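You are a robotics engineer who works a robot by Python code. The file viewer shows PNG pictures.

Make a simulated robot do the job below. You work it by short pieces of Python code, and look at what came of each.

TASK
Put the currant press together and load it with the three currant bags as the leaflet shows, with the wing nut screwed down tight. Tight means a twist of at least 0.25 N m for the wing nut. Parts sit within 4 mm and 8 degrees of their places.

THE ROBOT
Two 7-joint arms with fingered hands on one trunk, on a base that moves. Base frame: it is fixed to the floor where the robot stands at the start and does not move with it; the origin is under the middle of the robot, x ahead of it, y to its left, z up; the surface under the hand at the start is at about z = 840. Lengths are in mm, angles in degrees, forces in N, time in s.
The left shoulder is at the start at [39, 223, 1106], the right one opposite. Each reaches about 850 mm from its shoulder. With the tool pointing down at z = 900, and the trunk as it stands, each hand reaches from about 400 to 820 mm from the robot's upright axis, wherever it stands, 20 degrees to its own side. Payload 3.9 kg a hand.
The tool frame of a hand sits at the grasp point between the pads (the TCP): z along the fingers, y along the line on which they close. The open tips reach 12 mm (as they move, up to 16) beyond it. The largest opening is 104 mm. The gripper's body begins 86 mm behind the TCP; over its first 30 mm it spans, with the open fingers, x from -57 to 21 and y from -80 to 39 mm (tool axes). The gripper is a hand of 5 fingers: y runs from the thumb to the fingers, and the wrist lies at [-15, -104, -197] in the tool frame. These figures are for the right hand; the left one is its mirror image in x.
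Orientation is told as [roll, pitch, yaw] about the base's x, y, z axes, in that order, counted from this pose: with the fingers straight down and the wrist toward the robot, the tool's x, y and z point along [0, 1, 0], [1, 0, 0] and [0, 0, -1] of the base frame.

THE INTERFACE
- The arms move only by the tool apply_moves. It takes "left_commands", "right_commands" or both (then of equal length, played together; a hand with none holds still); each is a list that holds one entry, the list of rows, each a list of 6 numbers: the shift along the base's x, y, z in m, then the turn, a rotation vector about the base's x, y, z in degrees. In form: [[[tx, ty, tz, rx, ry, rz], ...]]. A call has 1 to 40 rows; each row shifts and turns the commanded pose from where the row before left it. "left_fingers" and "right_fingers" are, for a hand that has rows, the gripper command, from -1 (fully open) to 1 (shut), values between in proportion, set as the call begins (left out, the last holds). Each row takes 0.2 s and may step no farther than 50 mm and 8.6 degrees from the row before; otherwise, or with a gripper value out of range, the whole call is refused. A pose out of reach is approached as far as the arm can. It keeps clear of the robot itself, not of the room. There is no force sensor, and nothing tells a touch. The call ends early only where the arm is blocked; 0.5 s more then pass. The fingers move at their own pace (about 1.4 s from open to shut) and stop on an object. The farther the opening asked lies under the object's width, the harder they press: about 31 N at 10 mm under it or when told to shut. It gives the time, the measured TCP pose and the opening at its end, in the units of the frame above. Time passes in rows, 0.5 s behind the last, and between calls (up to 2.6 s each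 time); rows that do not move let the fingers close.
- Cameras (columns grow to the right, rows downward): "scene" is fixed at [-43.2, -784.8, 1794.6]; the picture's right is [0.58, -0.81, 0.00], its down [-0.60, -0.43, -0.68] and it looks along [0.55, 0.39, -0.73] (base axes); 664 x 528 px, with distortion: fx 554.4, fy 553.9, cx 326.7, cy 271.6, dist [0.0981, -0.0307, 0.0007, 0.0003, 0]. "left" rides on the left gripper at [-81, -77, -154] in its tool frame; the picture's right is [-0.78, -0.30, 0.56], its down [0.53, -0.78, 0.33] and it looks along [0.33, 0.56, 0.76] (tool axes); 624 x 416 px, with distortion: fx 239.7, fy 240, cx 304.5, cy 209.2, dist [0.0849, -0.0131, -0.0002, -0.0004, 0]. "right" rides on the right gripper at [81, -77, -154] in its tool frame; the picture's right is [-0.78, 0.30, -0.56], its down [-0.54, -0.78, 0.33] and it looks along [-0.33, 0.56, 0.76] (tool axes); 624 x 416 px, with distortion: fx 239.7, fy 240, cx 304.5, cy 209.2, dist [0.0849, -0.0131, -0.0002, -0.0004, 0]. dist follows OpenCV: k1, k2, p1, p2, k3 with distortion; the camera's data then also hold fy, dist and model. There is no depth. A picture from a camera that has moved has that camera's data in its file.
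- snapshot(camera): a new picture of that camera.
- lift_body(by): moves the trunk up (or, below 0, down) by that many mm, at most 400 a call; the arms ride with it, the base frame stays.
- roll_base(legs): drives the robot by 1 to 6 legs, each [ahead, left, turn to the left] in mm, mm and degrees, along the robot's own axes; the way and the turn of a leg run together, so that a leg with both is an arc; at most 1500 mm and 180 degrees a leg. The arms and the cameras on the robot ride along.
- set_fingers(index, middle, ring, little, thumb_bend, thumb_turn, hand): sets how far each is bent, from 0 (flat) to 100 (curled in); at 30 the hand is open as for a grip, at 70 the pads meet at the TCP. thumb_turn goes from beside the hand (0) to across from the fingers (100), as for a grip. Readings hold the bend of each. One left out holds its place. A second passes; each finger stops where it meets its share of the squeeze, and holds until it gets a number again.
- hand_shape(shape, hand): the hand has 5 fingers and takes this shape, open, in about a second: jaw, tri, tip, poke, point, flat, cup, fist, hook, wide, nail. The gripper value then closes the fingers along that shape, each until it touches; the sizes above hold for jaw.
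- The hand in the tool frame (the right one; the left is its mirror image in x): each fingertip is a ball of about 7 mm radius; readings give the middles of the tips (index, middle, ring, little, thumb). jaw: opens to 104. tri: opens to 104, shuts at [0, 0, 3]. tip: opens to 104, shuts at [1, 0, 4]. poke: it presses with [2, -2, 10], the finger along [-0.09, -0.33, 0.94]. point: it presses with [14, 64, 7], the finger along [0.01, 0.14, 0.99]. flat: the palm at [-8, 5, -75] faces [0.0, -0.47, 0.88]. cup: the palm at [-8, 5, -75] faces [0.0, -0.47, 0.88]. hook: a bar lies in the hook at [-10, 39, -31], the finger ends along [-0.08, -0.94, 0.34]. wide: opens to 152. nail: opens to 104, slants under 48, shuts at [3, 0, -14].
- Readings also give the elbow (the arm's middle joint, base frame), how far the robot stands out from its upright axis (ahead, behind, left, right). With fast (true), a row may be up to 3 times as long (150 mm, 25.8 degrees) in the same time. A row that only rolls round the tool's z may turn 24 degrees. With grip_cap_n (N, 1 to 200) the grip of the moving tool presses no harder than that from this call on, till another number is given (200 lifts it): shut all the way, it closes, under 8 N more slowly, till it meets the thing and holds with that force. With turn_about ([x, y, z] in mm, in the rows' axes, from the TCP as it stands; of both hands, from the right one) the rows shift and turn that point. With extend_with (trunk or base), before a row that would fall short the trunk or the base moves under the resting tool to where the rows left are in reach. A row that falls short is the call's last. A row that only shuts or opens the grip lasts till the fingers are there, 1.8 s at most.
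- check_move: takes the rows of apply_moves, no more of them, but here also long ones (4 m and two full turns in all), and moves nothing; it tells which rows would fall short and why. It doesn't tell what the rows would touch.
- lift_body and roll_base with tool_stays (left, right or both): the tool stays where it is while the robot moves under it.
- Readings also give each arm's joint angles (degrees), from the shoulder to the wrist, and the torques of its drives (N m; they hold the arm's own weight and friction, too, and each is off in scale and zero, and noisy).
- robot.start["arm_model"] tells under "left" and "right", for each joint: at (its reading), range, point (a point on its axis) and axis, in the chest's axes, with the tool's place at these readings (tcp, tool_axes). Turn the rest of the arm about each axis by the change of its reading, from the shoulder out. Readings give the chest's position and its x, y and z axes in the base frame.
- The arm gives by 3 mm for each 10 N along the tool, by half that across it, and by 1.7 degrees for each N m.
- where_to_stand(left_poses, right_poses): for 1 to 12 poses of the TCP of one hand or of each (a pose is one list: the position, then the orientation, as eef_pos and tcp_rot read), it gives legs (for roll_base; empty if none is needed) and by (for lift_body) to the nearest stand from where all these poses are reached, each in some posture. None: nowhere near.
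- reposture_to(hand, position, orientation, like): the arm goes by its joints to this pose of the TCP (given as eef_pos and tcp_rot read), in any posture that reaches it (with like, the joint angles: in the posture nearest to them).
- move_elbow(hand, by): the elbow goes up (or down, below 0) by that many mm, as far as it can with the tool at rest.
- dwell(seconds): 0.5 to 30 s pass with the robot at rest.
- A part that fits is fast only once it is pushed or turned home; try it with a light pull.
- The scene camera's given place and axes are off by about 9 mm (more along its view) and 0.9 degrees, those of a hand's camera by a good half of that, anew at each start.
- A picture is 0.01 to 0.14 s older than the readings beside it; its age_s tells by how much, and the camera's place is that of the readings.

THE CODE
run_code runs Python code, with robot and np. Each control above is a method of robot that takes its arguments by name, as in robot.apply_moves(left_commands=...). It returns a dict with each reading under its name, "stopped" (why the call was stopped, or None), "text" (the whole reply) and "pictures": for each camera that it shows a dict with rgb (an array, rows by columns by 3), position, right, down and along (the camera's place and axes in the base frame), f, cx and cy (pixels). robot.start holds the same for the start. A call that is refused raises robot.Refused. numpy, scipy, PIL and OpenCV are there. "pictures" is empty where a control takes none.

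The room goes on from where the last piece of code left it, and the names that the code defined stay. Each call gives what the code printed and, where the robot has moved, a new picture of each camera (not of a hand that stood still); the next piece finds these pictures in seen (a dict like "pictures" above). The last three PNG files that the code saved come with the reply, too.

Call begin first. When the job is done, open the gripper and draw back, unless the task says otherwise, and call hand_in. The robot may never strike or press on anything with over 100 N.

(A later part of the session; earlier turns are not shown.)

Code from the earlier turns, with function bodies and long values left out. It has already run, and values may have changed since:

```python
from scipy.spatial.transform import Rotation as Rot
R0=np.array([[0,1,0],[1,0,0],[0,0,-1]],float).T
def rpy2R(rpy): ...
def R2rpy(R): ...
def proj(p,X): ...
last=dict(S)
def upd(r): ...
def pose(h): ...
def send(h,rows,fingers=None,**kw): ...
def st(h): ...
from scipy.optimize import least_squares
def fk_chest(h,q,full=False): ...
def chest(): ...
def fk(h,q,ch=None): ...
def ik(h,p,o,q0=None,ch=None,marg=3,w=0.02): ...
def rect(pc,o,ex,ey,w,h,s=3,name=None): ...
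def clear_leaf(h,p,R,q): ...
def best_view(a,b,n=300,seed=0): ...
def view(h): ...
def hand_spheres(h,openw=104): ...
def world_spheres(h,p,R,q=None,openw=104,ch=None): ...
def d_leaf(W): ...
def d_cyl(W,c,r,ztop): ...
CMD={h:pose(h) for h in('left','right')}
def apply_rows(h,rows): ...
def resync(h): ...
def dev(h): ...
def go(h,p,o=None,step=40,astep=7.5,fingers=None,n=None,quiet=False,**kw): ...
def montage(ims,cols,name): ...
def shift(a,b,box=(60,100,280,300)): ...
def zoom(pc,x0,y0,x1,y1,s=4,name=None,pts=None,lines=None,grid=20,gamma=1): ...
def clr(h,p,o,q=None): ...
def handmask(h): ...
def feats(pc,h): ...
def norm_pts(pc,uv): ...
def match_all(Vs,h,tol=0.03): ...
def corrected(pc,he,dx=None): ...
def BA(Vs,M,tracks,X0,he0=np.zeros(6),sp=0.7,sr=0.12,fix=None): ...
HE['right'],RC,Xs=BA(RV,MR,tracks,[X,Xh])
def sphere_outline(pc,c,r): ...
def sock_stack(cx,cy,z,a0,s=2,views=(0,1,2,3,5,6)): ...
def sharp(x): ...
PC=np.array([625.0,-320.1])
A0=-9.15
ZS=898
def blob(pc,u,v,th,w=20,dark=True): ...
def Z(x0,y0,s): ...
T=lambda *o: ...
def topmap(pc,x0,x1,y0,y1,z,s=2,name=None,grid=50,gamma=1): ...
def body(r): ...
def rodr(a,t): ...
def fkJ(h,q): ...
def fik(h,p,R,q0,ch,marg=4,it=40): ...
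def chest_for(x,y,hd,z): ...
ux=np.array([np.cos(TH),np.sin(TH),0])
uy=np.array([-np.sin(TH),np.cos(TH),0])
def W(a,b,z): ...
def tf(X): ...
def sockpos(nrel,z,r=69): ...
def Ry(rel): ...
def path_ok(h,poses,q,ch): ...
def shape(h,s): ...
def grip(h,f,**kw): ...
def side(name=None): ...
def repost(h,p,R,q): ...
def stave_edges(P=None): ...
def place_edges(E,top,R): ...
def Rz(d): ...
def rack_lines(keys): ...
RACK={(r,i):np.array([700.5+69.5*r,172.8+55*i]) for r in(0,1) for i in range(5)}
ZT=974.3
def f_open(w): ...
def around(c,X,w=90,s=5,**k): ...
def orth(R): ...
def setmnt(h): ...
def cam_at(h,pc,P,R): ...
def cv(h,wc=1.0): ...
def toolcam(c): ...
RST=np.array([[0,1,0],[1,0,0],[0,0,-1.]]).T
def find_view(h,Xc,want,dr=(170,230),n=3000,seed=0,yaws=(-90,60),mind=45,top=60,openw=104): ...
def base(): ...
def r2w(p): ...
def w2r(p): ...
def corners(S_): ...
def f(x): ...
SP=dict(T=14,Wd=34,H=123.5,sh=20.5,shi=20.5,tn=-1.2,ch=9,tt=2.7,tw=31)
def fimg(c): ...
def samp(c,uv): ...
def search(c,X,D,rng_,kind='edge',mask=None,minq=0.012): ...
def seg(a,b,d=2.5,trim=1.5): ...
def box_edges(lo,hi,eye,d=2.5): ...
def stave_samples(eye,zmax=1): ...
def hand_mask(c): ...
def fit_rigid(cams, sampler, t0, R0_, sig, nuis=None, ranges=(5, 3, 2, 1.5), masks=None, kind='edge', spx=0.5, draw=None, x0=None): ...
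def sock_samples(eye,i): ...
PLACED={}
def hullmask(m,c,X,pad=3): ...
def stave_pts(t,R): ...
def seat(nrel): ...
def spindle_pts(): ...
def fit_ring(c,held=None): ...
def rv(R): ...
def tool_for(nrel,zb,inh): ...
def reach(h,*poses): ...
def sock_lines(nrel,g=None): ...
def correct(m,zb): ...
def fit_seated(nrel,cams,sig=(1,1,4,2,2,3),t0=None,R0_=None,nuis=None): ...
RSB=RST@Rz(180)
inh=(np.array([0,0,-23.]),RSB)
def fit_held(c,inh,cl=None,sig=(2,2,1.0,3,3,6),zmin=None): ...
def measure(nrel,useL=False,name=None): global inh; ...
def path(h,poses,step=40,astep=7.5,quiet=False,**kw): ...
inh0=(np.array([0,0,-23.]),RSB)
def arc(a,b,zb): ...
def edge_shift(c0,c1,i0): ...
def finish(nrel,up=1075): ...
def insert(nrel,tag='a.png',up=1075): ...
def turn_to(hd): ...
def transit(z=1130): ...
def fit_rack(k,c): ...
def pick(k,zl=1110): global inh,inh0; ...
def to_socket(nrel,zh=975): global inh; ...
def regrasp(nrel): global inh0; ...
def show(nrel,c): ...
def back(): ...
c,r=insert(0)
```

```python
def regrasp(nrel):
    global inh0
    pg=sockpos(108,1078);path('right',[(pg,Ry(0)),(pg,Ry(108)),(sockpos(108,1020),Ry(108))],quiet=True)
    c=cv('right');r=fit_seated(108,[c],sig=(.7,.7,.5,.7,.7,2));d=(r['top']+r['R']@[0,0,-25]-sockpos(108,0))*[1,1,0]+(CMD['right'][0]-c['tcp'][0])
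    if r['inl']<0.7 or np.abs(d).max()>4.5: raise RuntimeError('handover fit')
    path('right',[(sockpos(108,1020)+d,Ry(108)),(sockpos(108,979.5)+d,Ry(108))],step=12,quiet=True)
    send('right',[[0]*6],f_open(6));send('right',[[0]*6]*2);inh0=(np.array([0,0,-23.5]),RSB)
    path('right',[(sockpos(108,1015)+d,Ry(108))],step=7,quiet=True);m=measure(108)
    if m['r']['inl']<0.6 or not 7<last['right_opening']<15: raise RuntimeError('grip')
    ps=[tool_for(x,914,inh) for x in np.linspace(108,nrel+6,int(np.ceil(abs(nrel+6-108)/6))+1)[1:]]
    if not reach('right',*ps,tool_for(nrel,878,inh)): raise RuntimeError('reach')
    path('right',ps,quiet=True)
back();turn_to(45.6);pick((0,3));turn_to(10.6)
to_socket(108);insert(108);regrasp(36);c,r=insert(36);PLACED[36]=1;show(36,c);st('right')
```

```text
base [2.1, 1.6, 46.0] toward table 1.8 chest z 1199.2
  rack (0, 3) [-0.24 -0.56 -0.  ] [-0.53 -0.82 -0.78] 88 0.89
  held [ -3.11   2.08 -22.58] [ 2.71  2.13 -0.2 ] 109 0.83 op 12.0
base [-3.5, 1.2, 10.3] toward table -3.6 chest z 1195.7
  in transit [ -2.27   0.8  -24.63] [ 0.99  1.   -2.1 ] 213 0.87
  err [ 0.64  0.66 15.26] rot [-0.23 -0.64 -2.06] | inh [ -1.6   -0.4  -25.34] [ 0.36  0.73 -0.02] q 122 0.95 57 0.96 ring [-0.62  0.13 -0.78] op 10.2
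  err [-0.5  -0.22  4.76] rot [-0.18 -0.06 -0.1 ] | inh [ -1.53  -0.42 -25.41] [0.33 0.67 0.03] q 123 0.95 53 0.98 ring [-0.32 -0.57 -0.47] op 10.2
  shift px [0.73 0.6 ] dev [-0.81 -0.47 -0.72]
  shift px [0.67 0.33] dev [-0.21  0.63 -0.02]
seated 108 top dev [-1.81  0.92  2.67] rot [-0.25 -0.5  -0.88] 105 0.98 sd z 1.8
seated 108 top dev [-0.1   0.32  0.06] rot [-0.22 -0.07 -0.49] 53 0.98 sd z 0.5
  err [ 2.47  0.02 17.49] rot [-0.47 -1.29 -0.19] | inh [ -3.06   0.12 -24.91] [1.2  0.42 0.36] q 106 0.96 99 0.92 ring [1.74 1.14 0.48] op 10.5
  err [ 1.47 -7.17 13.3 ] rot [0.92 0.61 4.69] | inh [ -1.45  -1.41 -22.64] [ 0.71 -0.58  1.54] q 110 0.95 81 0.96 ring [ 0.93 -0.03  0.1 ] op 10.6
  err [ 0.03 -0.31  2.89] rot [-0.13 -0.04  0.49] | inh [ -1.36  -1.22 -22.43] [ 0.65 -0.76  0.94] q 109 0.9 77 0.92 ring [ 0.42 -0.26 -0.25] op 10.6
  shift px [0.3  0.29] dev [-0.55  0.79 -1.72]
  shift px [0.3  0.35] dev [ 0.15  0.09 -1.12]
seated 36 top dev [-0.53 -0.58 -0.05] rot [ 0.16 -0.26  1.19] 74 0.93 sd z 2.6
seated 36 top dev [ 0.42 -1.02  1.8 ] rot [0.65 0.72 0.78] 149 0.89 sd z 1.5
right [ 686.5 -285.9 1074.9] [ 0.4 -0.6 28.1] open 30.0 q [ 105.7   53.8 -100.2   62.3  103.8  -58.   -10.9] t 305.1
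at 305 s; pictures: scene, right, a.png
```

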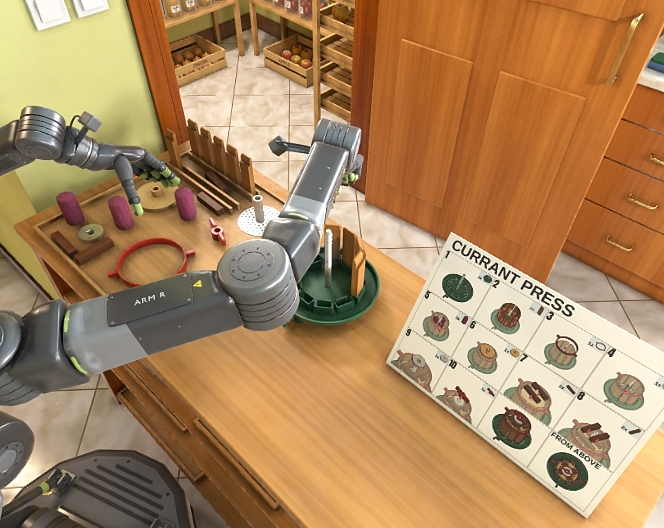

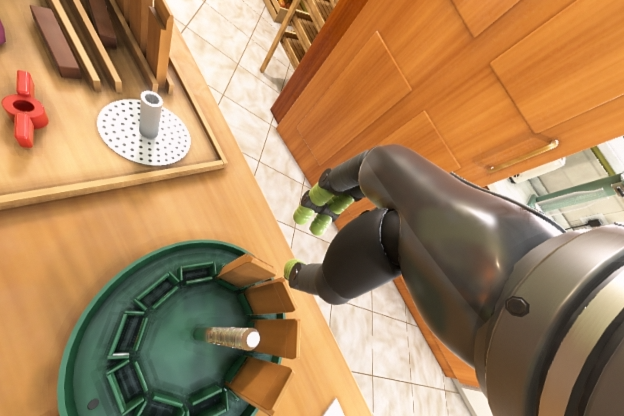

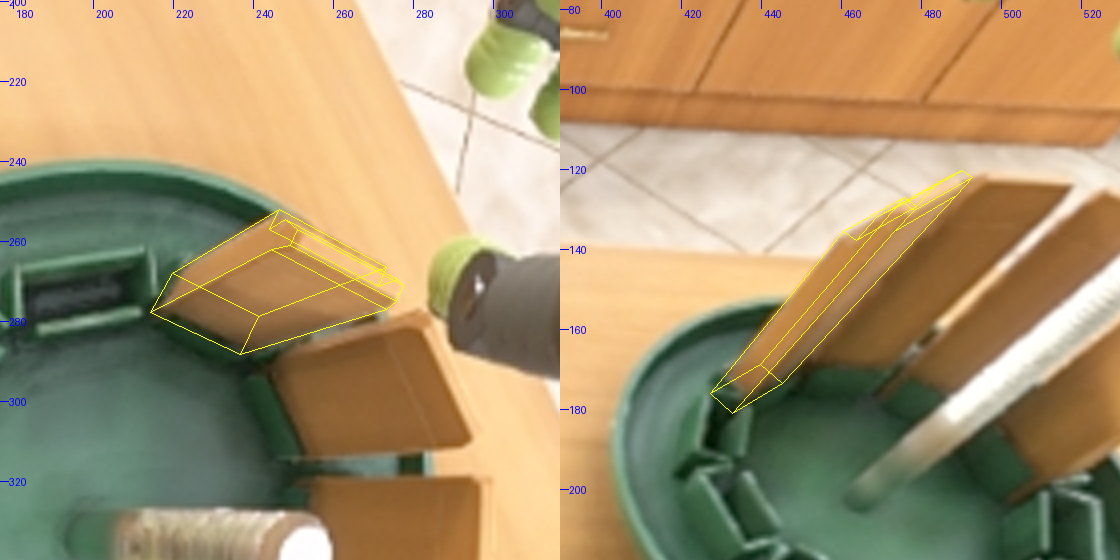

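```python
def fit_rigid(cams,sampler,t0,R0_,sig,nuis=None,ranges=(5,3,2,1.5),masks=None,kind='edge',spx=0.5,x0=None,minq=0.012):
    nuis=nuis or [0]*len(cams);x=np.zeros(6+3*len(cams));kinds=kind if isinstance(kind,list) else [kind]*len(cams)
    if x0 is not None: x[:6]=x0
    sg=np.r_[sig,np.repeat(np.maximum(nuis,1e-3),3)]
    TR_=lambda x:(t0+x[:3],Rot.from_rotvec(x[3:6],degrees=True).as_matrix()@R0_)
    for rg in ranges:
        t,R=TR_(x);M=[]
        for i,c in enumerate(cams):
            X,D=sampler(R.T@(c['position']-t),i)
            if len(X)==0: M.append((X,None,None));continue
            m,n,ok=search(c,t+x[6+3*i:9+3*i]+X@R.T,D@R.T,rg,kinds[i],masks[i] if masks else None,minq);M.append((X[ok],m[ok],n[ok]))
        def f(x,raw=False):
            t,R=TR_(x);d=np.concatenate([((proj(c,t+x[6+3*i:9+3*i]+X@R.T)-m)*n).sum(1) for i,(c,(X,m,n)) in enumerate(zip(cams,M)) if len(X)])
            if raw: return d
            k=max(0.35,rg/4);return np.r_[x/sg,np.sign(d)*np.sqrt(np.log1p((d/k)**2))*k/spx]
        s=least_squares(f,x,max_nfev=15);x=s.x
    d=f(x,True);t,R=TR_(x);return dict(t=t,R=R,x=x,n=len(d),inl=float((np.abs(d)<0.6).mean()),med=float(np.median(np.abs(d))),M=M,d=d,sd=np.sqrt(np.diag(np.linalg.inv(s.jac.T@s.jac)))[:6])
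def circle(r,z,n=90):
    a=np.linspace(0,2*np.pi,n,endpoint=False);return np.c_[r*np.cos(a),r*np.sin(a),np.full(n,float(z))],np.c_[-np.sin(a),np.cos(a),np.zeros(n)]
def rim_samples(eye,rz):
    X,D=circle(rz[0],rz[1]-ZS,120);k=((eye-X)[:,:2]*X[:,:2]).sum(1)/rz[0]<-5;return X[k],D[k]
rz=np.array([111.,889.]);T0=np.array([*PC,ZS])
for rg in(4,2,1.5):
    Ms=[]
    for c in RC[:7]:
        X,D=rim_samples(c['position']-T0,rz);m,n,ok=search(c,T0+X,D,rg,mask=handmask('right'),minq=.1);Ms.append((c,X[ok]/[rz[0],rz[0],1e9],m[ok],n[ok]))
    s=least_squares(lambda x:np.concatenate([((proj(c,np.array([*PC,x[1]])+U*x[0])-m)*n).sum(1) for c,U,m,n in Ms]),rz,loss='cauchy',f_scale=.3);rz=s.x
print(rz,np.median(np.abs(s.fun)),len(s.fun));RIM=rz
def fit_ring(c,held=None,extra=()):
    m=hand_mask(c);hullmask(m,c,spindle_pts())
    for n_ in PLACED: hullmask(m,c,stave_pts(*seat(n_)))
    if held: hullmask(m,c,stave_pts(*held),2)
    for X in extra: hullmask(m,c,X,3)
    def sm(eye,i): return sock_samples(eye,i) if i==0 else rim_samples(eye,RIM)
    return fit_rigid([c,c],sm,np.array([*PC,ZS]),Rz(A0),[1.5,1.5,1,.2,.2,.3],ranges=(3,2,1.5),masks=[m,m],kind=['ridge','edge'])
g=fit_ring(cv('right'));print(g['x'][:6],g['n'],g['inl'])
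back();turn_to(45.6);pick((0,4));turn_to(10.6)
to_socket(108);insert(108);regrasp(72);c,r=insert(72);PLACED[72]=1;show(72,c);st('right')
```

```text
[108.86 887.78] 0.19299767479996477 672
[ 1.64 -0.3   0.51 -0.04  0.09  0.08] 139 0.9856115107913669
base [5.0, 0.2, 46.3] toward table 4.9 chest z 1197.4
right hand would fall short: row 12, 13 (row 12: joint 4 at its end (1 is at the shoulder); short by 11.0 mm and 0.0 degrees; no clear posture reaches the last pose from here; it does with the base 100.0 mm ahead and 0.0 to the left; it does with the tool turned by [30.0, -5.0, 0.0] degrees about the base axes; with extend_with the robot looks for a place from which the rows are in reach)
Traceback (most recent call last):
  File "code61", line 38, in <module>
    back();turn_to(45.6);pick((0,4));turn_to(10.6)
                         ~~~~^^^^^^^
  File "code57", line 18, in pick
    if not reach('right',(ph+[0,0,30],Ry(0)),(ph-[0,0,65],Ry(0)),(ph+[0,0,zl-1015],Ry(0))): raise RuntimeError('reach')
                                                                                            ^^^^^^^^^^^^^^^^^^^^^^^^^^^
RuntimeError: reach
at 310 s; pictures: scene, right, left
```

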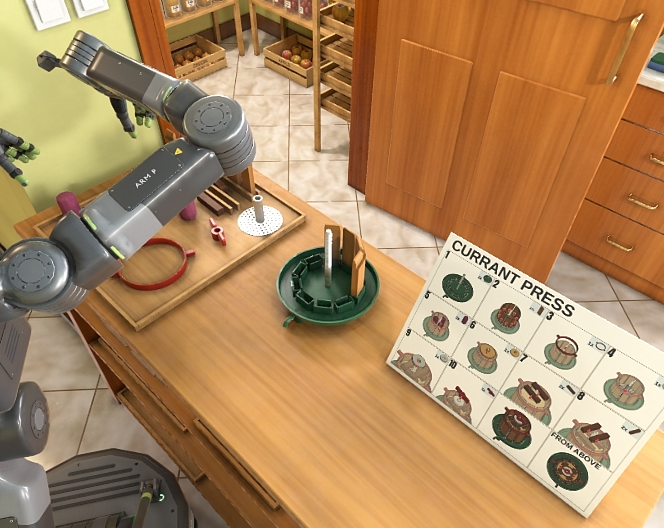

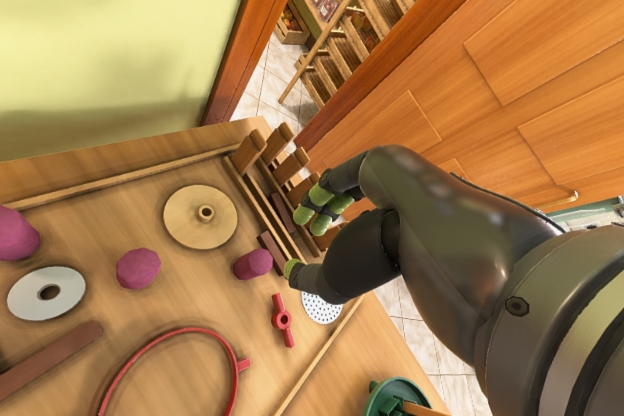

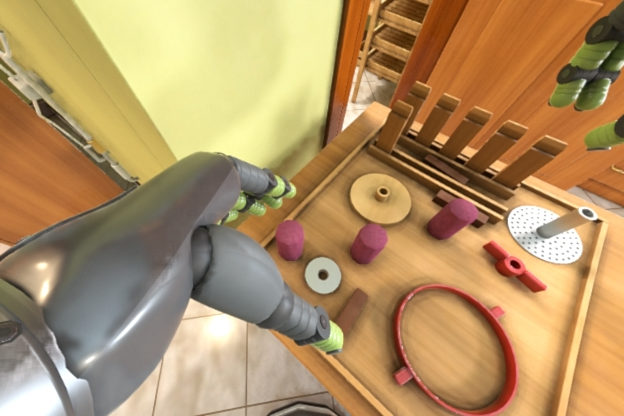

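```python
def after_base(r,h):
    for k in CMD:
        P,R=pose(k);R2=Rot.from_euler('z',last['robot x, y, heading'][2]-h,degrees=True).as_matrix()@CMD[k][1];CMD[k]=(P,orth(R+R2))
    print('base',last['robot x, y, heading'],'table frame',tf(base()[0])[:2],'chest z',last['chest position'][2])
    if r.get('stopped'): raise RuntimeError('base stopped')
def slide(b,a=-3):
    B,Rb=base();d=(W(a,b,0)-B)@Rb;h=last['robot x, y, heading'][2]
    after_base(upd(robot.roll_base(legs=[[float(d[0]),float(d[1]),0]])),h)
def pick(k,zl=1110):
    global inh0,inh
    ph=W(*RACK[k],1015)
    if not reach('right',(ph+[0,0,30],Ry(0)),(ph-[0,0,65],Ry(0)),(ph+[0,0,zl-1015],Ry(0))): raise RuntimeError('reach')
    path('right',[(ph+[0,0,30],Ry(0)),(ph,Ry(0))],fingers=f_open(34),quiet=True)
    c=cv('right');r=fit_rack(k,c);d=r['x'][:3]*[1,1,0]
    if r['inl']<0.7 or np.abs(d).max()>4:
        around(c,W(*RACK[k],940),name='a.png',lines=rack_lines([k]));raise RuntimeError('rack fit')
    d=d+(CMD['right'][0]-c['tcp'][0])
    path('right',[(ph+d,Ry(0)),(ph+d-[0,0,64],Ry(0))],step=16,quiet=True);print('  q',last['right_joint angles'])
    send('right',[[0]*6],f_open(6));send('right',[[0]*6]*2)
    inh0=(np.array([0,0,-23.3]),RST);p=CMD['right'][0]
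    path('right',[(p+[0,0,30],Ry(0))],step=10,quiet=True);c=cv('right');r=fit_held(c,inh0);inh=r['inh']
    print('  held',inh[0],rv(inh[1]@RST.T),r['n'],round(r['inl'],2),'op',last['right_opening'])
    if r['inl']<0.6 or not 7<last['right_opening']<15: raise RuntimeError('grip')
    path('right',[([p[0],p[1],zl],Ry(0)),transit()],step=35,quiet=True)
turn_to(58);pick((0,4),1085);turn_to(10.6)
to_socket(108);insert(108);regrasp(72);c,r=insert(72);PLACED[72]=1;show(72,c);st('right')
```

```text
base [-2.6, 2.1, 57.9] toward table -2.9 chest z 1197.4
  rack (0, 4) [-0.13 -0.48 -0.06] [-1.1  -0.4  -0.14] 86 0.98
  q [95.5, 39.1, -113.4, 48.6, 68.2, -70.0, 85.3]
  held [ -0.93  -0.09 -22.99] [1.2  0.78 0.64] 125 0.95 op 10.1
base [2.1, 1.2, 11.9] toward table 1.9 chest z 1194.8
  in transit [  0.21   0.23 -22.91] [ 1.51 -1.44 -0.75] 222 0.9
  err [ 0.77  2.92 15.22] rot [ 0.2   0.08 -0.87] | inh [  0.76  -0.52 -24.07] [ 1.75 -1.36  0.09] q 123 0.87 66 0.95 ring [-1.24  0.44 -0.29] op 10.1
  err [ 0.38 -0.51  5.12] rot [-0.06  0.11  0.15] | inh [  0.8   -0.45 -24.03] [ 1.82 -1.4  -0.01] q 122 0.92 67 0.94 ring [-1.49  0.41 -0.76] op 10.1
  shift px [0.14 0.43] dev [-1.01  0.01 -0.66]
  shift px [0.09 0.06] dev [0.79 0.61 1.04]
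seated 108 top dev [-1.88  0.64  1.65] rot [-0.41 -0.36 -0.45] 100 0.97 sd z 1.8
seated 108 top dev [-0.56  0.12  0.06] rot [-0.3  -0.12 -0.02] 56 0.98 sd z 0.5
  err [ 0.72 -0.57 16.35] rot [0.02 0.52 1.03] | inh [ -1.09  -1.62 -23.64] [-0.37 -0.13 -1.12] q 106 0.92 154 0.97 ring [ 1.47  0.67 -0.19] op 11.2
  err [ 2.19 -5.96 16.18] rot [-0.2   0.19  5.85] | inh [ -1.27  -1.84 -24.11] [-0.34  0.14 -1.21] q 104 0.92 130 0.99 ring [-0.03  1.01  0.42] op 11.2
  err [0.49 1.05 5.42] rot [ 0.95  0.08 -2.37] | inh [ -0.98  -1.86 -23.99] [-0.47 -0.62  1.35] q 108 0.94 121 0.94 ring [ 0.6   1.48 -0.04] op 11.3
  err [-0.86 -0.86  3.94] rot [-0.53  0.06  0.09] | inh [ -1.29  -1.79 -23.84] [-0.38 -0.28  0.97] q 106 0.85 121 0.96 ring [-0.08  0.3  -0.17] op 11.2
  err [-0.16  0.86  3.69] rot [ 0.14 -0.12  0.07] | inh [ -1.12  -1.5  -23.43] [-0.4  -0.64  1.03] q 110 0.92 123 0.92 ring [-0.1   1.11  0.01] op 11.2
  err [ 0.61 -0.17  4.32] rot [0.2  0.02 0.04] | inh [ -1.11  -1.53 -23.48] [-0.45 -0.67  1.04] q 109 0.91 118 0.97 ring [-0.19  1.07 -0.28] op 11.2
  shift px [0.13 0.25] dev [ 0.63 -1.24 -0.72]
  shift px [0.57 0.36] dev [ 0.53 -0.84  0.28]
seated 72 top dev [ 1.05 -0.73  2.94] rot [0.03 0.24 1.4 ] 74 0.99 sd z 2.6
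seated 72 top dev [-0.38 -0.05 -1.48] rot [-0.21 -0.27  1.15] 181 0.94 sd z 0.7
right [ 658.  -257.1 1074.1] [ 0.6  0.5 64.1] open 29.4 q [ 106.5   50.1 -102.6   52.1  127.2  -72.6  -54. ] t 354.8
at 355 s; pictures: scene, right, left, a.png
```

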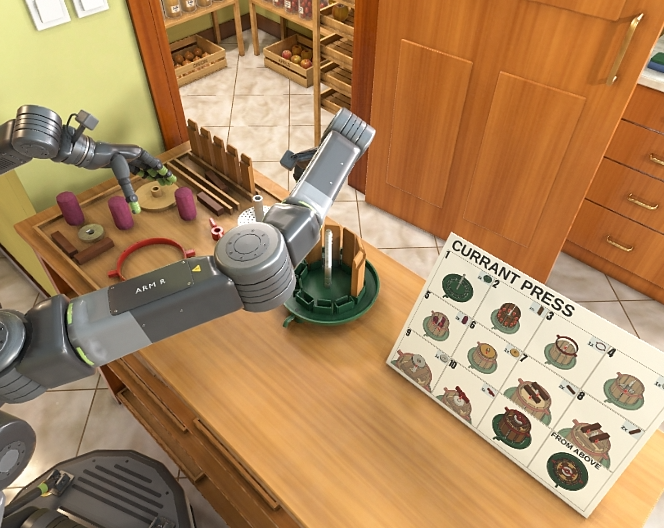

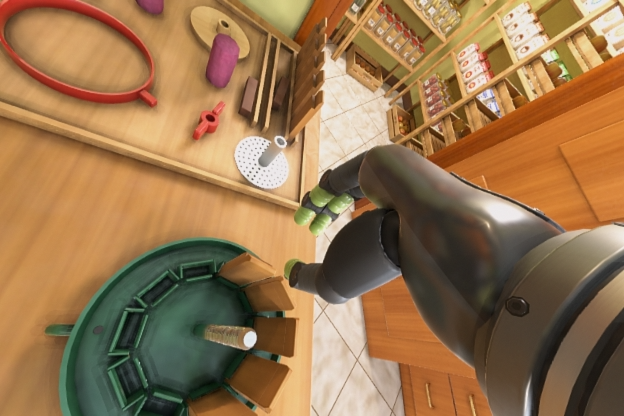

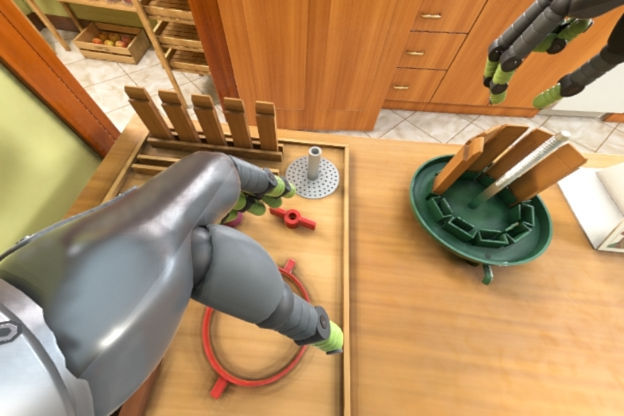

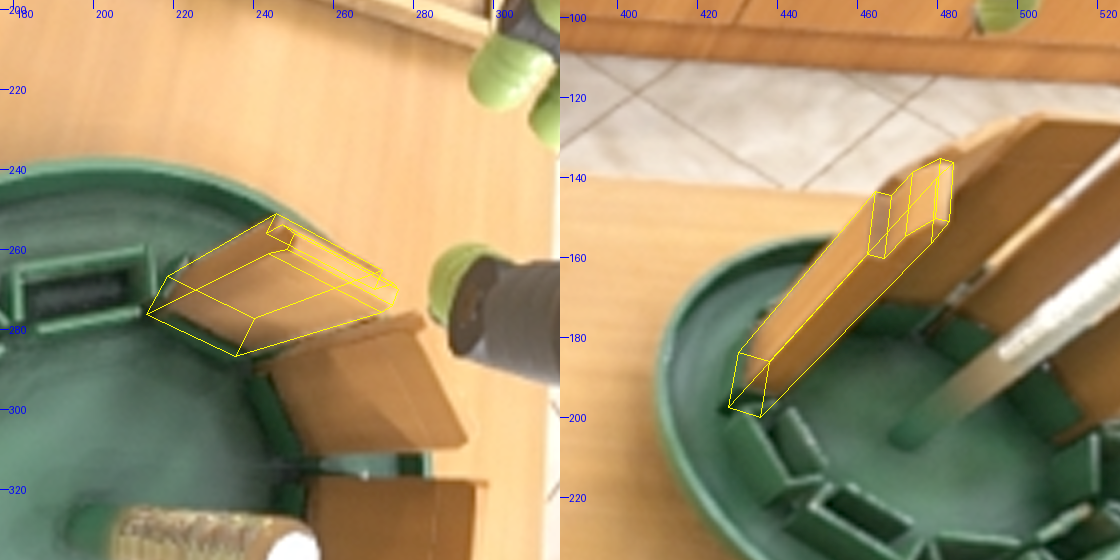

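```python
def tool_at(nrel,zb,rad,inh):
    p,R=tool_for(nrel,zb,inh);return p+sockpos(nrel,0,rad)-sockpos(nrel,0),R
def to_near(nrel):
    global inh
    r=fit_held(cv('right'),inh0,cv('left'));inh=r['inh'];print('  in transit',inh[0],rv(inh[1]@inh0[1].T),r['n'],round(r['inl'],2))
    n=nrel%360;ps=[tool_at(x,1005,122,inh) for x in np.linspace(150,n,int(abs(n-150)/30)+2)[1:-1]] if n>150 else []
    ps+=[tool_at(n,975,115,inh),tool_at(n,914,95,inh)]
    if not reach('right',*ps,tool_for(n,912,inh),tool_for(n,878,inh)): raise RuntimeError('reach')
    path('right',ps,step=25,quiet=True);m=measure(nrel)
    p,R=correct(m,910);out=sockpos(nrel,0,20)-sockpos(nrel,0,0);path('right',[(p+out,R),(p,R)],step=10,quiet=True)
def direct(k,nrel,hd,zl=1085,b=None):
    back();turn_to(hd)
    if b: slide(b)
    pick(k,zl)
    if b: slide(0)
    turn_to(10.6);to_near(nrel);c,r=insert(nrel);PLACED[nrel]=1;show(nrel,c);st('right')
direct((1,0),-108,50)
```

```text
base [-0.4, 1.7, 50.5] toward table -0.7 chest z 1196.6
  rack (1, 0) [ 0.07 -1.3  -0.05] [-0.47 -0.88 -0.45] 84 0.86
  q [107.8, 63.9, -122.8, 74.8, 63.4, -63.7, 81.1]
  held [  0.31   1.44 -22.58] [ 2.08 -1.05 -1.02] 117 0.93 op 10.1
base [2.6, 0.4, 10.0] toward table 2.5 chest z 1190.0
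  in transit [  1.15   1.53 -24.17] [ 3.23 -0.83 -2.51] 220 0.95
  err [-28.88   2.49  14.83] rot [-0.05  0.28 -0.97] | inh [  1.34   0.66 -25.16] [ 3.38 -1.08 -1.84] q 128 0.91 115 0.99 ring [-0.08  0.44 -1.08] op 11.1
  err [-1.22 -1.77 13.78] rot [-0.4  -0.08  0.09] | inh [  1.51   0.73 -25.05] [ 3.52 -1.1  -1.92] q 126 0.94 132 0.99 ring [ 0.85  0.96 -0.23] op 11.1
  err [-0.3   0.24  4.63] rot [ 0.2   0.02 -0.19] | inh [  1.6    0.59 -25.19] [ 3.44 -1.22 -1.63] q 126 0.98 129 0.98 ring [ 0.91  1.69 -0.47] op 11.1
  shift px [0.09 0.03] dev [-0.67 -2.51  0.39]
  shift px [0.31 0.36] dev [-0.57  0.19  0.39]
seated -108 top dev [-1.04  0.58  3.07] rot [-0.27 -0.41  0.52] 101 0.92 sd z 1.9
seated -108 top dev [ 0.75 -0.61 -0.72] rot [0.18 0.21 0.55] 171 0.87 sd z 0.6
right [ 595.7 -380.  1075.4] [ 1.2 -3.5 61.3] open 27.7 q [ 107.6   65.3 -104.1   57.4  131.2  -75.1  -62.9] t 386.7
at 387 s; pictures: scene, right, left, a.png
```

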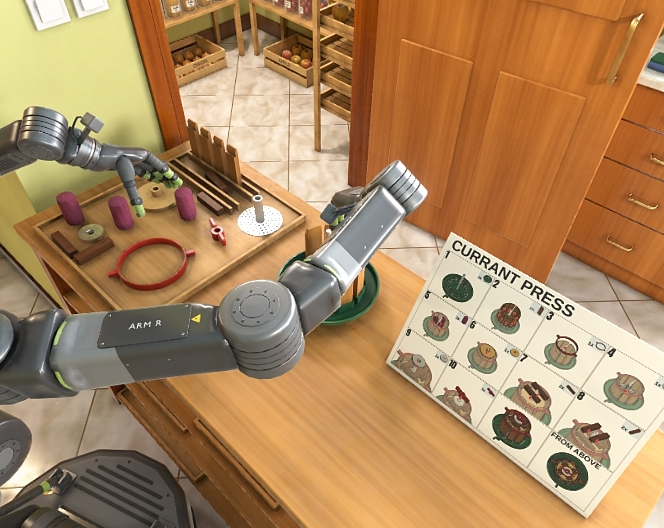

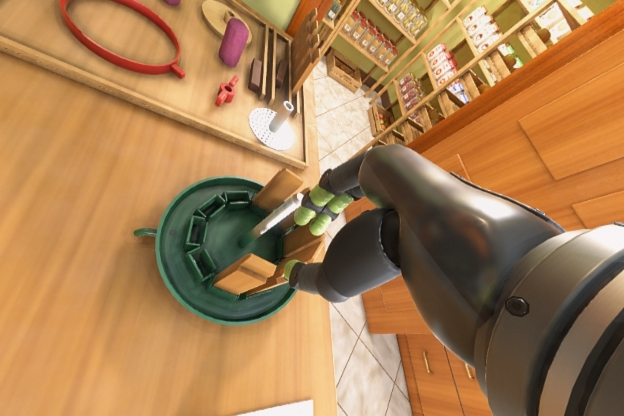

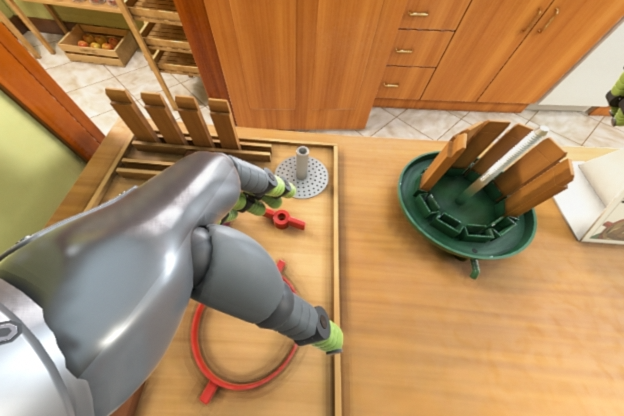

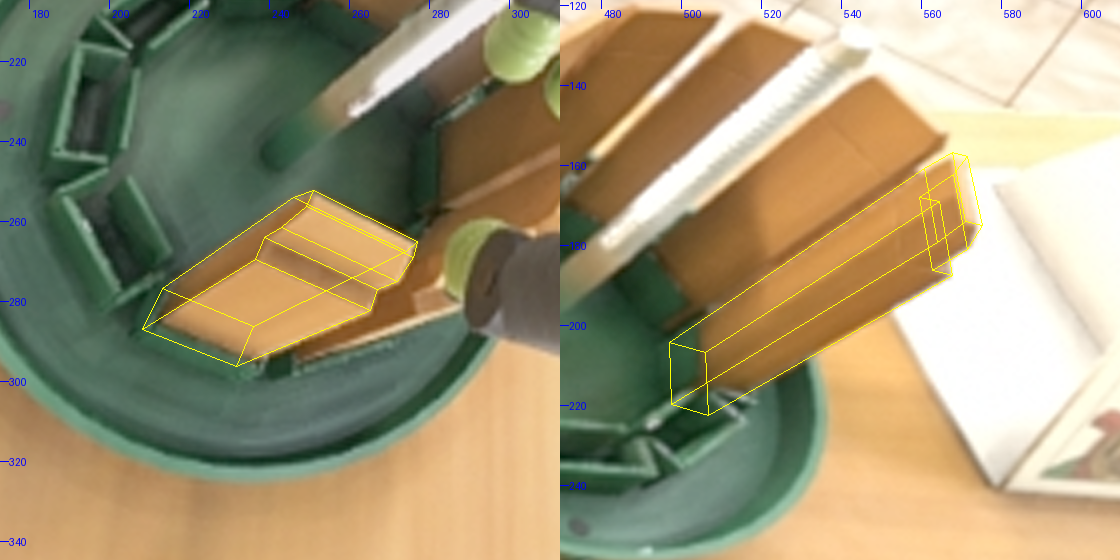

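```python
direct((1,1),-144,54)
```

```text
base [-2.7, -2.5, 54.4] toward table -2.3 chest z 1204.7
  rack (1, 1) [-0.26 -0.69 -0.03] [-0.18 -0.45 -0.2 ] 84 0.75
  q [105.3, 60.1, -122.2, 68.4, 65.5, -64.4, 82.2]
  held [ -1.38   2.04 -21.72] [ 2.83  2.45 -0.69] 117 0.83 op 11.7
base [2.4, -2.2, 10.5] toward table 2.7 chest z 1195.1
  in transit [  0.4    1.   -23.84] [ 0.33  0.33 -2.49] 217 0.9
  err [-30.6    0.05  16.92] rot [-1.24  1.78 -3.21] | inh [  1.07   1.26 -24.15] [ 2.03 -1.11  0.42] q 115 0.95 87 1.0 ring [ 0.28  0.06 -0.36] op 10.9
  err [-1.1   0.78 11.95] rot [0.5  0.16 0.32] | inh [  0.55   1.32 -23.64] [ 2.08 -0.44  0.34] q 118 0.9 101 1.0 ring [ 1.52  0.23 -0.58] op 10.9
  err [0.05 0.05 5.16] rot [0.01 0.4  1.21] | inh [  0.75   1.46 -23.99] [ 2.39 -0.44 -1.09] q 118 0.82 98 1.0 ring [ 1.47  0.08 -0.57] op 10.9
  shift px [0.53 0.24] dev [-0.99  3.14  0.69]
  shift px [2.18 0.29] dev [-0.49  1.84  4.39]
seated -144 top dev [-0.53  0.53  2.47] rot [-0.33 -0.06 -0.83] 107 0.94 sd z 1.8
seated -144 top dev [ 1.75 -0.64 -1.48] rot [ 0.34  1.04 -1.18] 157 0.84 sd z 1.1
right [ 562.9 -352.6 1074.8] [ 0.3 -2.6 26.2] open 28.7 q [ 114.6   79.7 -104.3   93.5   96.5  -58.8   -2.8] t 415.2
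at 415 s; pictures: scene, right, a.png
```

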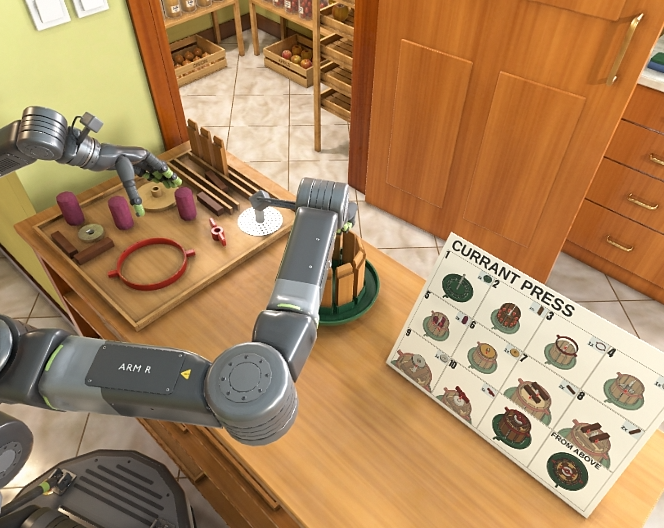

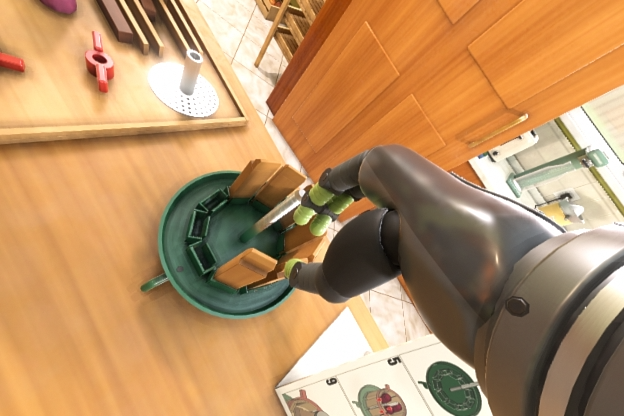

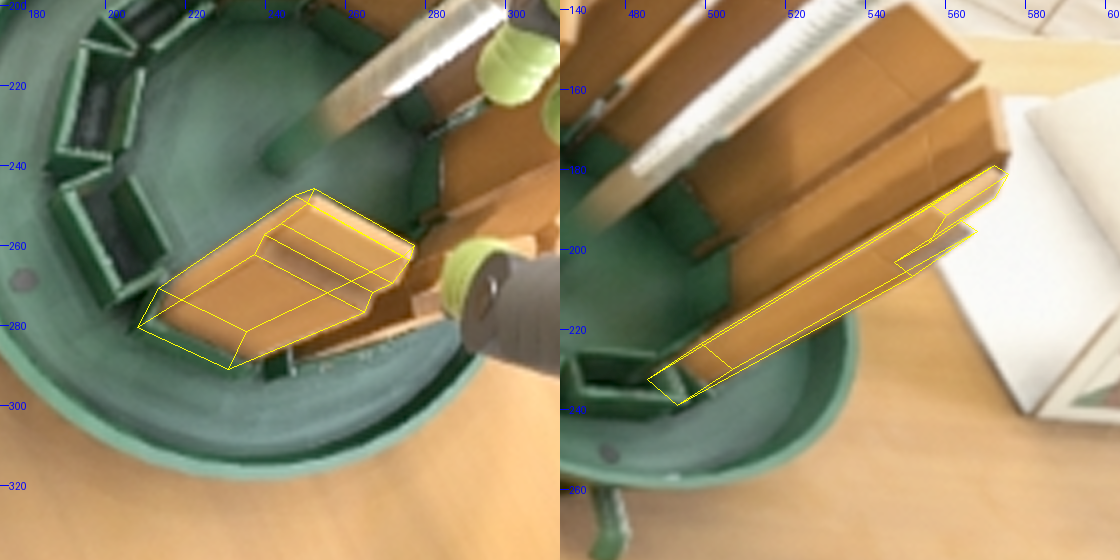

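```python
def insert(nrel,tag='a.png',up=1075):
    m=measure(nrel)
    for it in range(4):
        go('right',*correct(m,902.5),quiet=True,step=15);m=measure(nrel)
        if np.abs(m['e'][:2]).max()<0.7 and abs(m['er'][2])<1.5 and np.abs(m['er'][:2]).max()<1.5 and m['r']['inl']>0.75 and m['g']['inl']>0.7: break
    else: raise RuntimeError('not aligned')
    p,R=correct(m,902.5);i0=m['r']['inh'];go('right',p-[0,0,11],R,n=3,quiet=True);c1=cv('right');s1=edge_shift(m['c'],c1,i0);print('  shift px',np.round(s1,2),'dev',dev('right')[0])
    if max(s1)>1.5 or dev('right')[0][2]>3.5:
        around(c1,m['bot']+[0,0,30],w=75,s=6,name=tag,gamma=.75,lines=sock_lines(nrel));raise RuntimeError('slipped')
    go('right',p-[0,0,902.5-881],R,step=4,quiet=True);print('  shift px',np.round(edge_shift(m['c'],cv('right'),i0),2),'dev',dev('right')[0])
    return finish(nrel,up)
direct((1,2),180,58)
```

```text
base [0.8, 1.3, 56.6] toward table 0.6 chest z 1199.5
  rack (1, 2) [-0.17 -1.77 -0.03] [-0.5  -0.63 -0.21] 84 0.83
  q [99.2, 55.4, -115.0, 59.4, 65.8, -65.3, 79.9]
  held [ -0.     1.46 -23.1 ] [ 1.93 -0.95  3.09] 125 0.93 op 11.3
base [2.6, 1.3, 10.1] toward table 2.4 chest z 1197.1
  in transit [  0.21   1.   -24.79] [ 1.73 -0.52 -0.62] 215 0.86
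  err [-26.38   0.76  15.54] rot [ 0.38 -0.56  0.39] | inh [ -0.19   0.94 -24.03] [ 1.06 -0.1  -1.06] q 126 0.99 60 1.0 ring [ 0.87 -0.68  0.16] op 11.3
  err [ 1.36 -0.42 13.73] rot [ 0.04 -0.02 -0.91] | inh [  0.21   0.21 -24.97] [ 1.07 -0.2  -0.16] q 127 0.98 77 1.0 ring [-0.07 -0.16 -0.77] op 11.3
  err [ 0.69 -0.44  4.45] rot [ 0.08 -0.06 -0.31] | inh [  0.21   0.2  -24.98] [ 1.07 -0.22 -0.07] q 126 0.98 74 1.0 ring [ 0.39  0.48 -0.36] op 11.3
  shift px [0.05 0.06] dev [-0.15 -1.43  0.38]
  shift px [0.07 0.02] dev [ 0.05 -1.43  0.88]
seated 180 top dev [-1.93  1.42  3.19] rot [-0.68 -0.85  0.57] 106 0.95 sd z 2.0
seated 180 top dev [-1.2   1.06  0.8 ] rot [-0.51 -0.47  0.13] 212 0.95 sd z 1.0
right [ 555.5 -307.6 1075.4] [ 0.  -1.3 -8.9] open 27.1 q [ 113.7   73.  -103.9  107.6   67.   -72.8   56.6] t 441.5
at 442 s; pictures: scene, right, a.png
```

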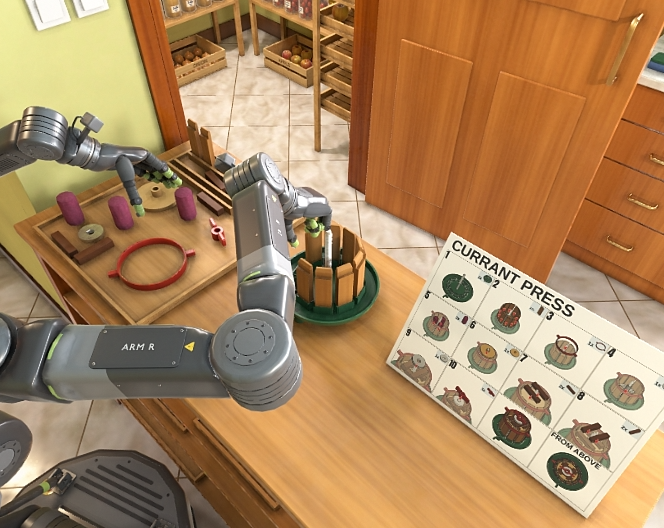

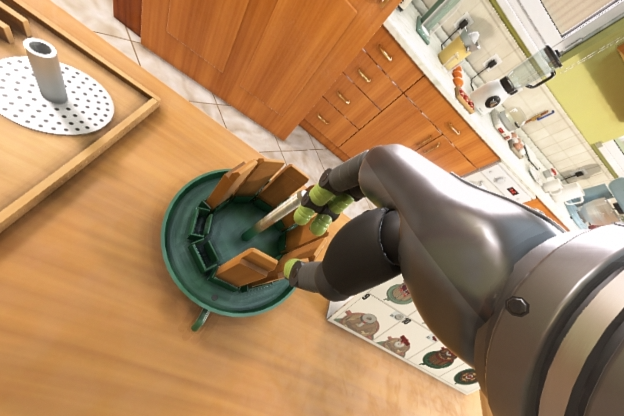

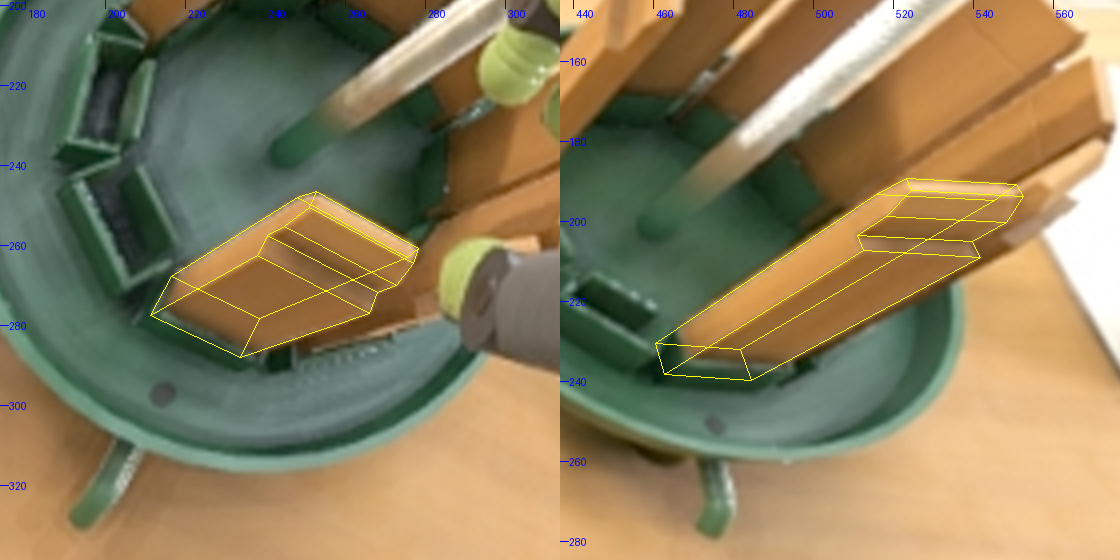

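```python
print(w2r(CMD['left'][0]),R2rpy(CMD['left'][1]))
pl=r2w([400,-10,1110]);Rl=Rz(last['robot x, y, heading'][2]-10.6)@rpy2R((-30,5,12))
if reach('left',(pl,Rl)): go('left',pl,Rl)
WL=world_spheres('left',*CMD['left'],np.array(last['left_joint angles']));Lr=w2r(WL[:,:3])
for b in(60,110):
    X=tf((Lr@Rz(58).T+W(0,b,0)).T.T[0]);A=(Lr@Rz(58).T+W(0,b,0));print(b,(np.hypot(np.maximum(340-A@ux,0),np.maximum(560-A@uy,0))-WL[:,3]).min())
direct((1,3),108,58,b=60)
```

```text
[ 468.65  -93.03 1077.5 ] [-36.1    5.61  11.7 ]
left [ 397.    61.9 1108.2] [-29.9   4.9  11.8] dev [-1.15  0.3  -1.8 ] [ 0.12 -0.08  0.29] op 103.3 q [ 73  26 -51 125  58 -98  94]
60 160.43176993605374
110 142.35597643887294
base [0.3, 1.3, 59.1] toward table 0.1 chest z 1196.2
base [6.5, 61.8, 59.0] table frame [-3.41 62.05] chest z 1195.7
  rack (1, 3) [-1.19 -0.99 -0.04] [-0.54 -0.61  0.07] 87 0.79
  q [94.0, 61.0, -105.6, 62.3, 60.2, -68.6, 79.4]
  held [ -1.3    1.31 -22.25] [1.67 1.22 0.29] 116 0.91 op 8.9
base [-1.0, -0.6, 59.1] table frame [-0.89 -0.75] chest z 1194.4
base [-0.4, -0.3, 10.3] toward table -0.3 chest z 1192.9
  in transit [ -0.14   0.87 -24.23] [ 0.24 -0.14 -1.46] 217 0.94
  err [-24.5    0.2   17.83] rot [ 0.52 -0.91 -2.12] | inh [ -0.25  -0.65 -24.6 ] [-0.5   0.4   0.91] q 124 0.93 25 0.96 ring [-0.18  0.74 -0.45] op 8.4
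  err [-0.2  -0.18 10.91] rot [-0.15  0.28  0.92] | inh [ -0.12  -0.49 -24.66] [-0.31  0.3   0.16] q 124 0.92 50 1.0 ring [-0.31  0.34 -0.57] op 8.4
  err [ 0.51 -2.02  3.91] rot [-1.23  0.09 -0.18] | inh [  0.57  -0.58 -24.63] [-0.05 -0.93  0.24] q 126 0.93 48 0.98 ring [-0.47  1.23 -0.42] op 7.3
  err [ 0.41 -1.92  4.43] rot [-0.83  0.02 -1.14] | inh [  0.95  -0.44 -24.66] [-0.24 -1.67  1.16] q 124 0.92 46 1.0 ring [-0.04  1.17 -0.87] op 8.8
  err [0.59 1.87 4.74] rot [ 1.07 -0.48  1.68] | inh [  0.36  -0.32 -24.32] [-0.7  -0.72 -0.08] q 125 0.91 46 0.98 ring [ 0.13  0.61 -0.67] op 8.8
  err [-0.51 -1.15  4.7 ] rot [-0.65  0.38 -1.23] | inh [  0.74  -0.6  -24.65] [-0.28 -1.36  0.88] q 126 0.93 46 1.0 ring [-0.2   0.57 -0.38] op 7.3
Traceback (most recent call last):
  File "code66", line 8, in <module>
    direct((1,3),108,58,b=60)
    ~~~~~~^^^^^^^^^^^^^^^^^^^
  File "code63", line 17, in direct
    turn_to(10.6);to_near(nrel);c,r=insert(nrel);PLACED[nrel]=1;show(nrel,c);st('right')
                                    ~~~~~~^^^^^^
  File "code65", line 7, in insert
    else: raise RuntimeError('not aligned')
          ^^^^^^^^^^^^^^^^^^^^^^^^^^^^^^^^^
RuntimeError: not aligned
at 471 s; pictures: scene, right, left
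```

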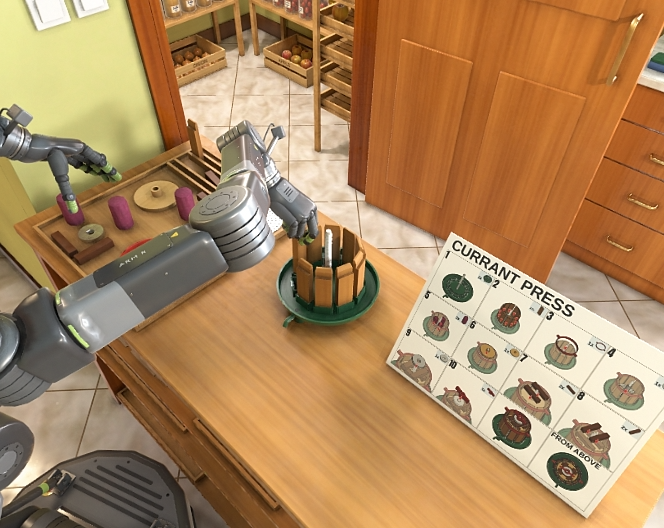

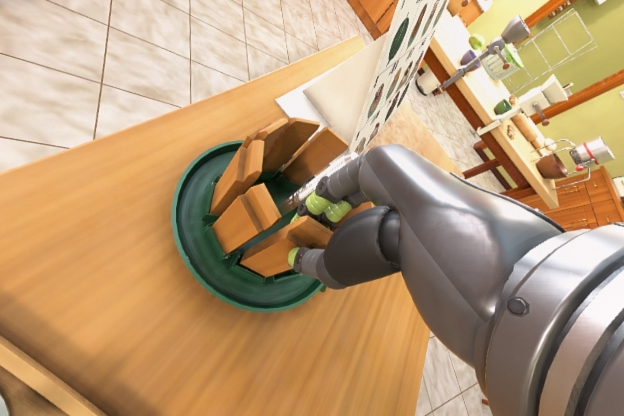

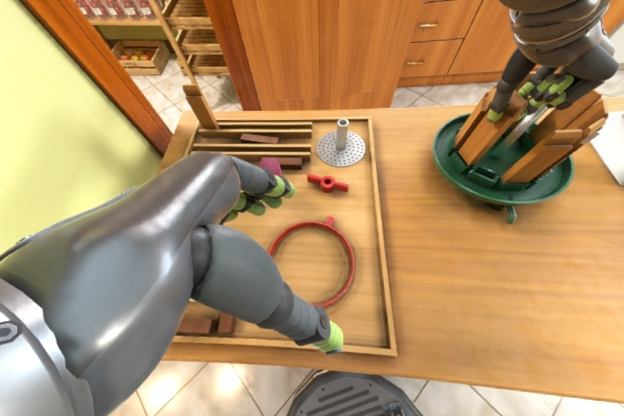

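```python
for i in range(6):
    upd(robot.dwell(seconds=0.5));m=measure(108);print(last['right_bend'])
m=measure(108,name='a.png')
```

```text
err [0.11 1.75 4.18] rot [ 0.91  0.13 -1.21] | inh [ -0.02  -0.43 -24.25] [-0.52  0.23  0.75] q 126 0.91 43 0.98 ring [-0.16  0.52 -0.2 ] op 8.5
[66.0, 66.0, 100.0, 100.0, 68.0, 100.0]
  err [-1.83  0.65  5.66] rot [ 0.03  1.31 -1.07] | inh [  0.42   0.   -25.  ] [ 0.62 -0.66  0.61] q 127 0.91 37 1.0 ring [-0.3   0.69 -0.65] op 8.4
[66.0, 66.0, 100.0, 100.0, 68.0, 100.0]
  err [-1.71  0.85  5.46] rot [ 0.2   1.16 -0.67] | inh [  0.25  -0.12 -24.89] [ 0.48 -0.49  0.22] q 125 0.92 37 1.0 ring [-0.35  0.62 -0.57] op 8.4
[66.0, 66.0, 100.0, 100.0, 68.0, 100.0]
  err [-1.61  0.82  5.53] rot [ 0.2   1.16 -0.7 ] | inh [  0.24  -0.11 -24.89] [ 0.47 -0.5   0.24] q 125 0.93 37 1.0 ring [-0.34  0.67 -0.65] op 8.4
[66.0, 66.0, 100.0, 100.0, 68.0, 100.0]
  err [-1.57  0.79  5.52] rot [ 0.21  1.17 -0.68] | inh [  0.23  -0.08 -24.87] [ 0.48 -0.5   0.21] q 125 0.92 37 1.0 ring [-0.32  0.7  -0.66] op 8.4
[66.0, 66.0, 100.0, 100.0, 68.0, 100.0]
  err [-1.58  0.81  5.54] rot [ 0.22  1.18 -0.68] | inh [  0.22  -0.09 -24.87] [ 0.49 -0.49  0.21] q 125 0.92 37 1.0 ring [-0.32  0.71 -0.67] op 8.4
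[66.0, 66.0, 100.0, 100.0, 68.0, 100.0]
  err [-1.58  0.8   5.54] rot [ 0.21  1.18 -0.69] | inh [  0.22  -0.09 -24.85] [ 0.49 -0.49  0.22] q 125 0.92 37 1.0 ring [-0.32  0.71 -0.69] op 8.4
at 474 s; pictures: scene, a.png
```

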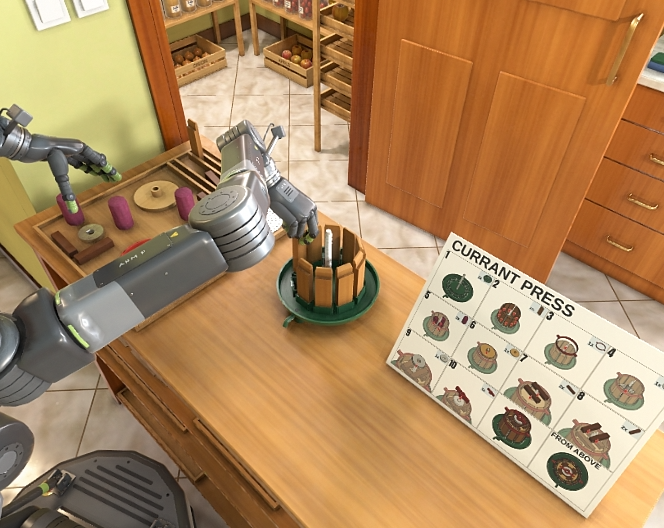

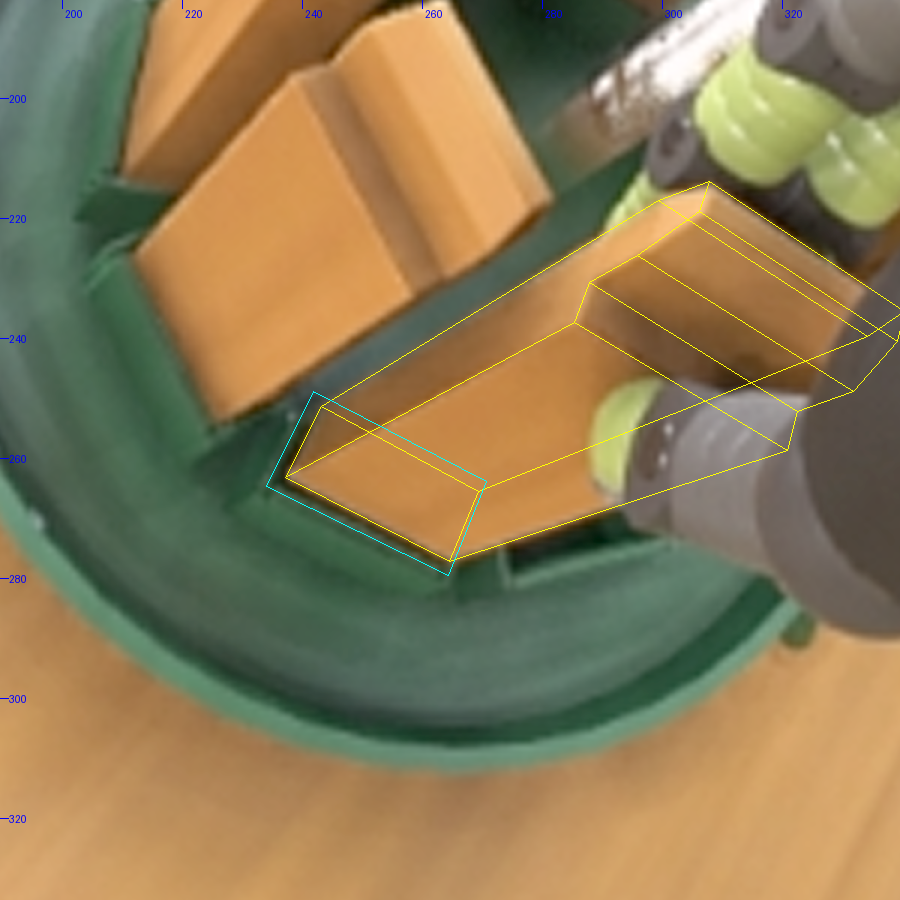

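```python
c,r=insert(108);PLACED[108]=1;show(108,c)
```

```text
err [-1.58  0.8   5.56] rot [ 0.21  1.18 -0.69] | inh [  0.23  -0.09 -24.87] [ 0.49 -0.49  0.22] q 125 0.93 37 1.0 ring [-0.32  0.71 -0.69] op 8.4
  err [-0.76  0.76  4.66] rot [0.11 0.08 0.04] | inh [  0.16   0.06 -24.69] [ 0.62 -0.44  0.23] q 125 0.92 42 1.0 ring [-0.33  1.04 -0.65] op 8.4
  err [-0.04 -0.34  3.84] rot [0.09 0.06 0.02] | inh [  0.16   0.11 -24.61] [ 0.69 -0.42  0.18] q 126 0.92 44 0.98 ring [ 0.15  1.27 -0.05] op 8.4
  shift px [0.3  0.09] dev [-1.21 -1.29  0.01]
  shift px [0.39 0.25] dev [-1.81 -1.39  0.71]
seated 108 top dev [-2.4   0.5   2.62] rot [-0.26 -0.45  0.17] 106 0.98 sd z 1.9
seated 108 top dev [-1.99 -0.07  0.96] rot [-0.09 -0.15  0.25] 202 0.95 sd z 0.7
at 481 s; pictures: scene, right, a.png
```

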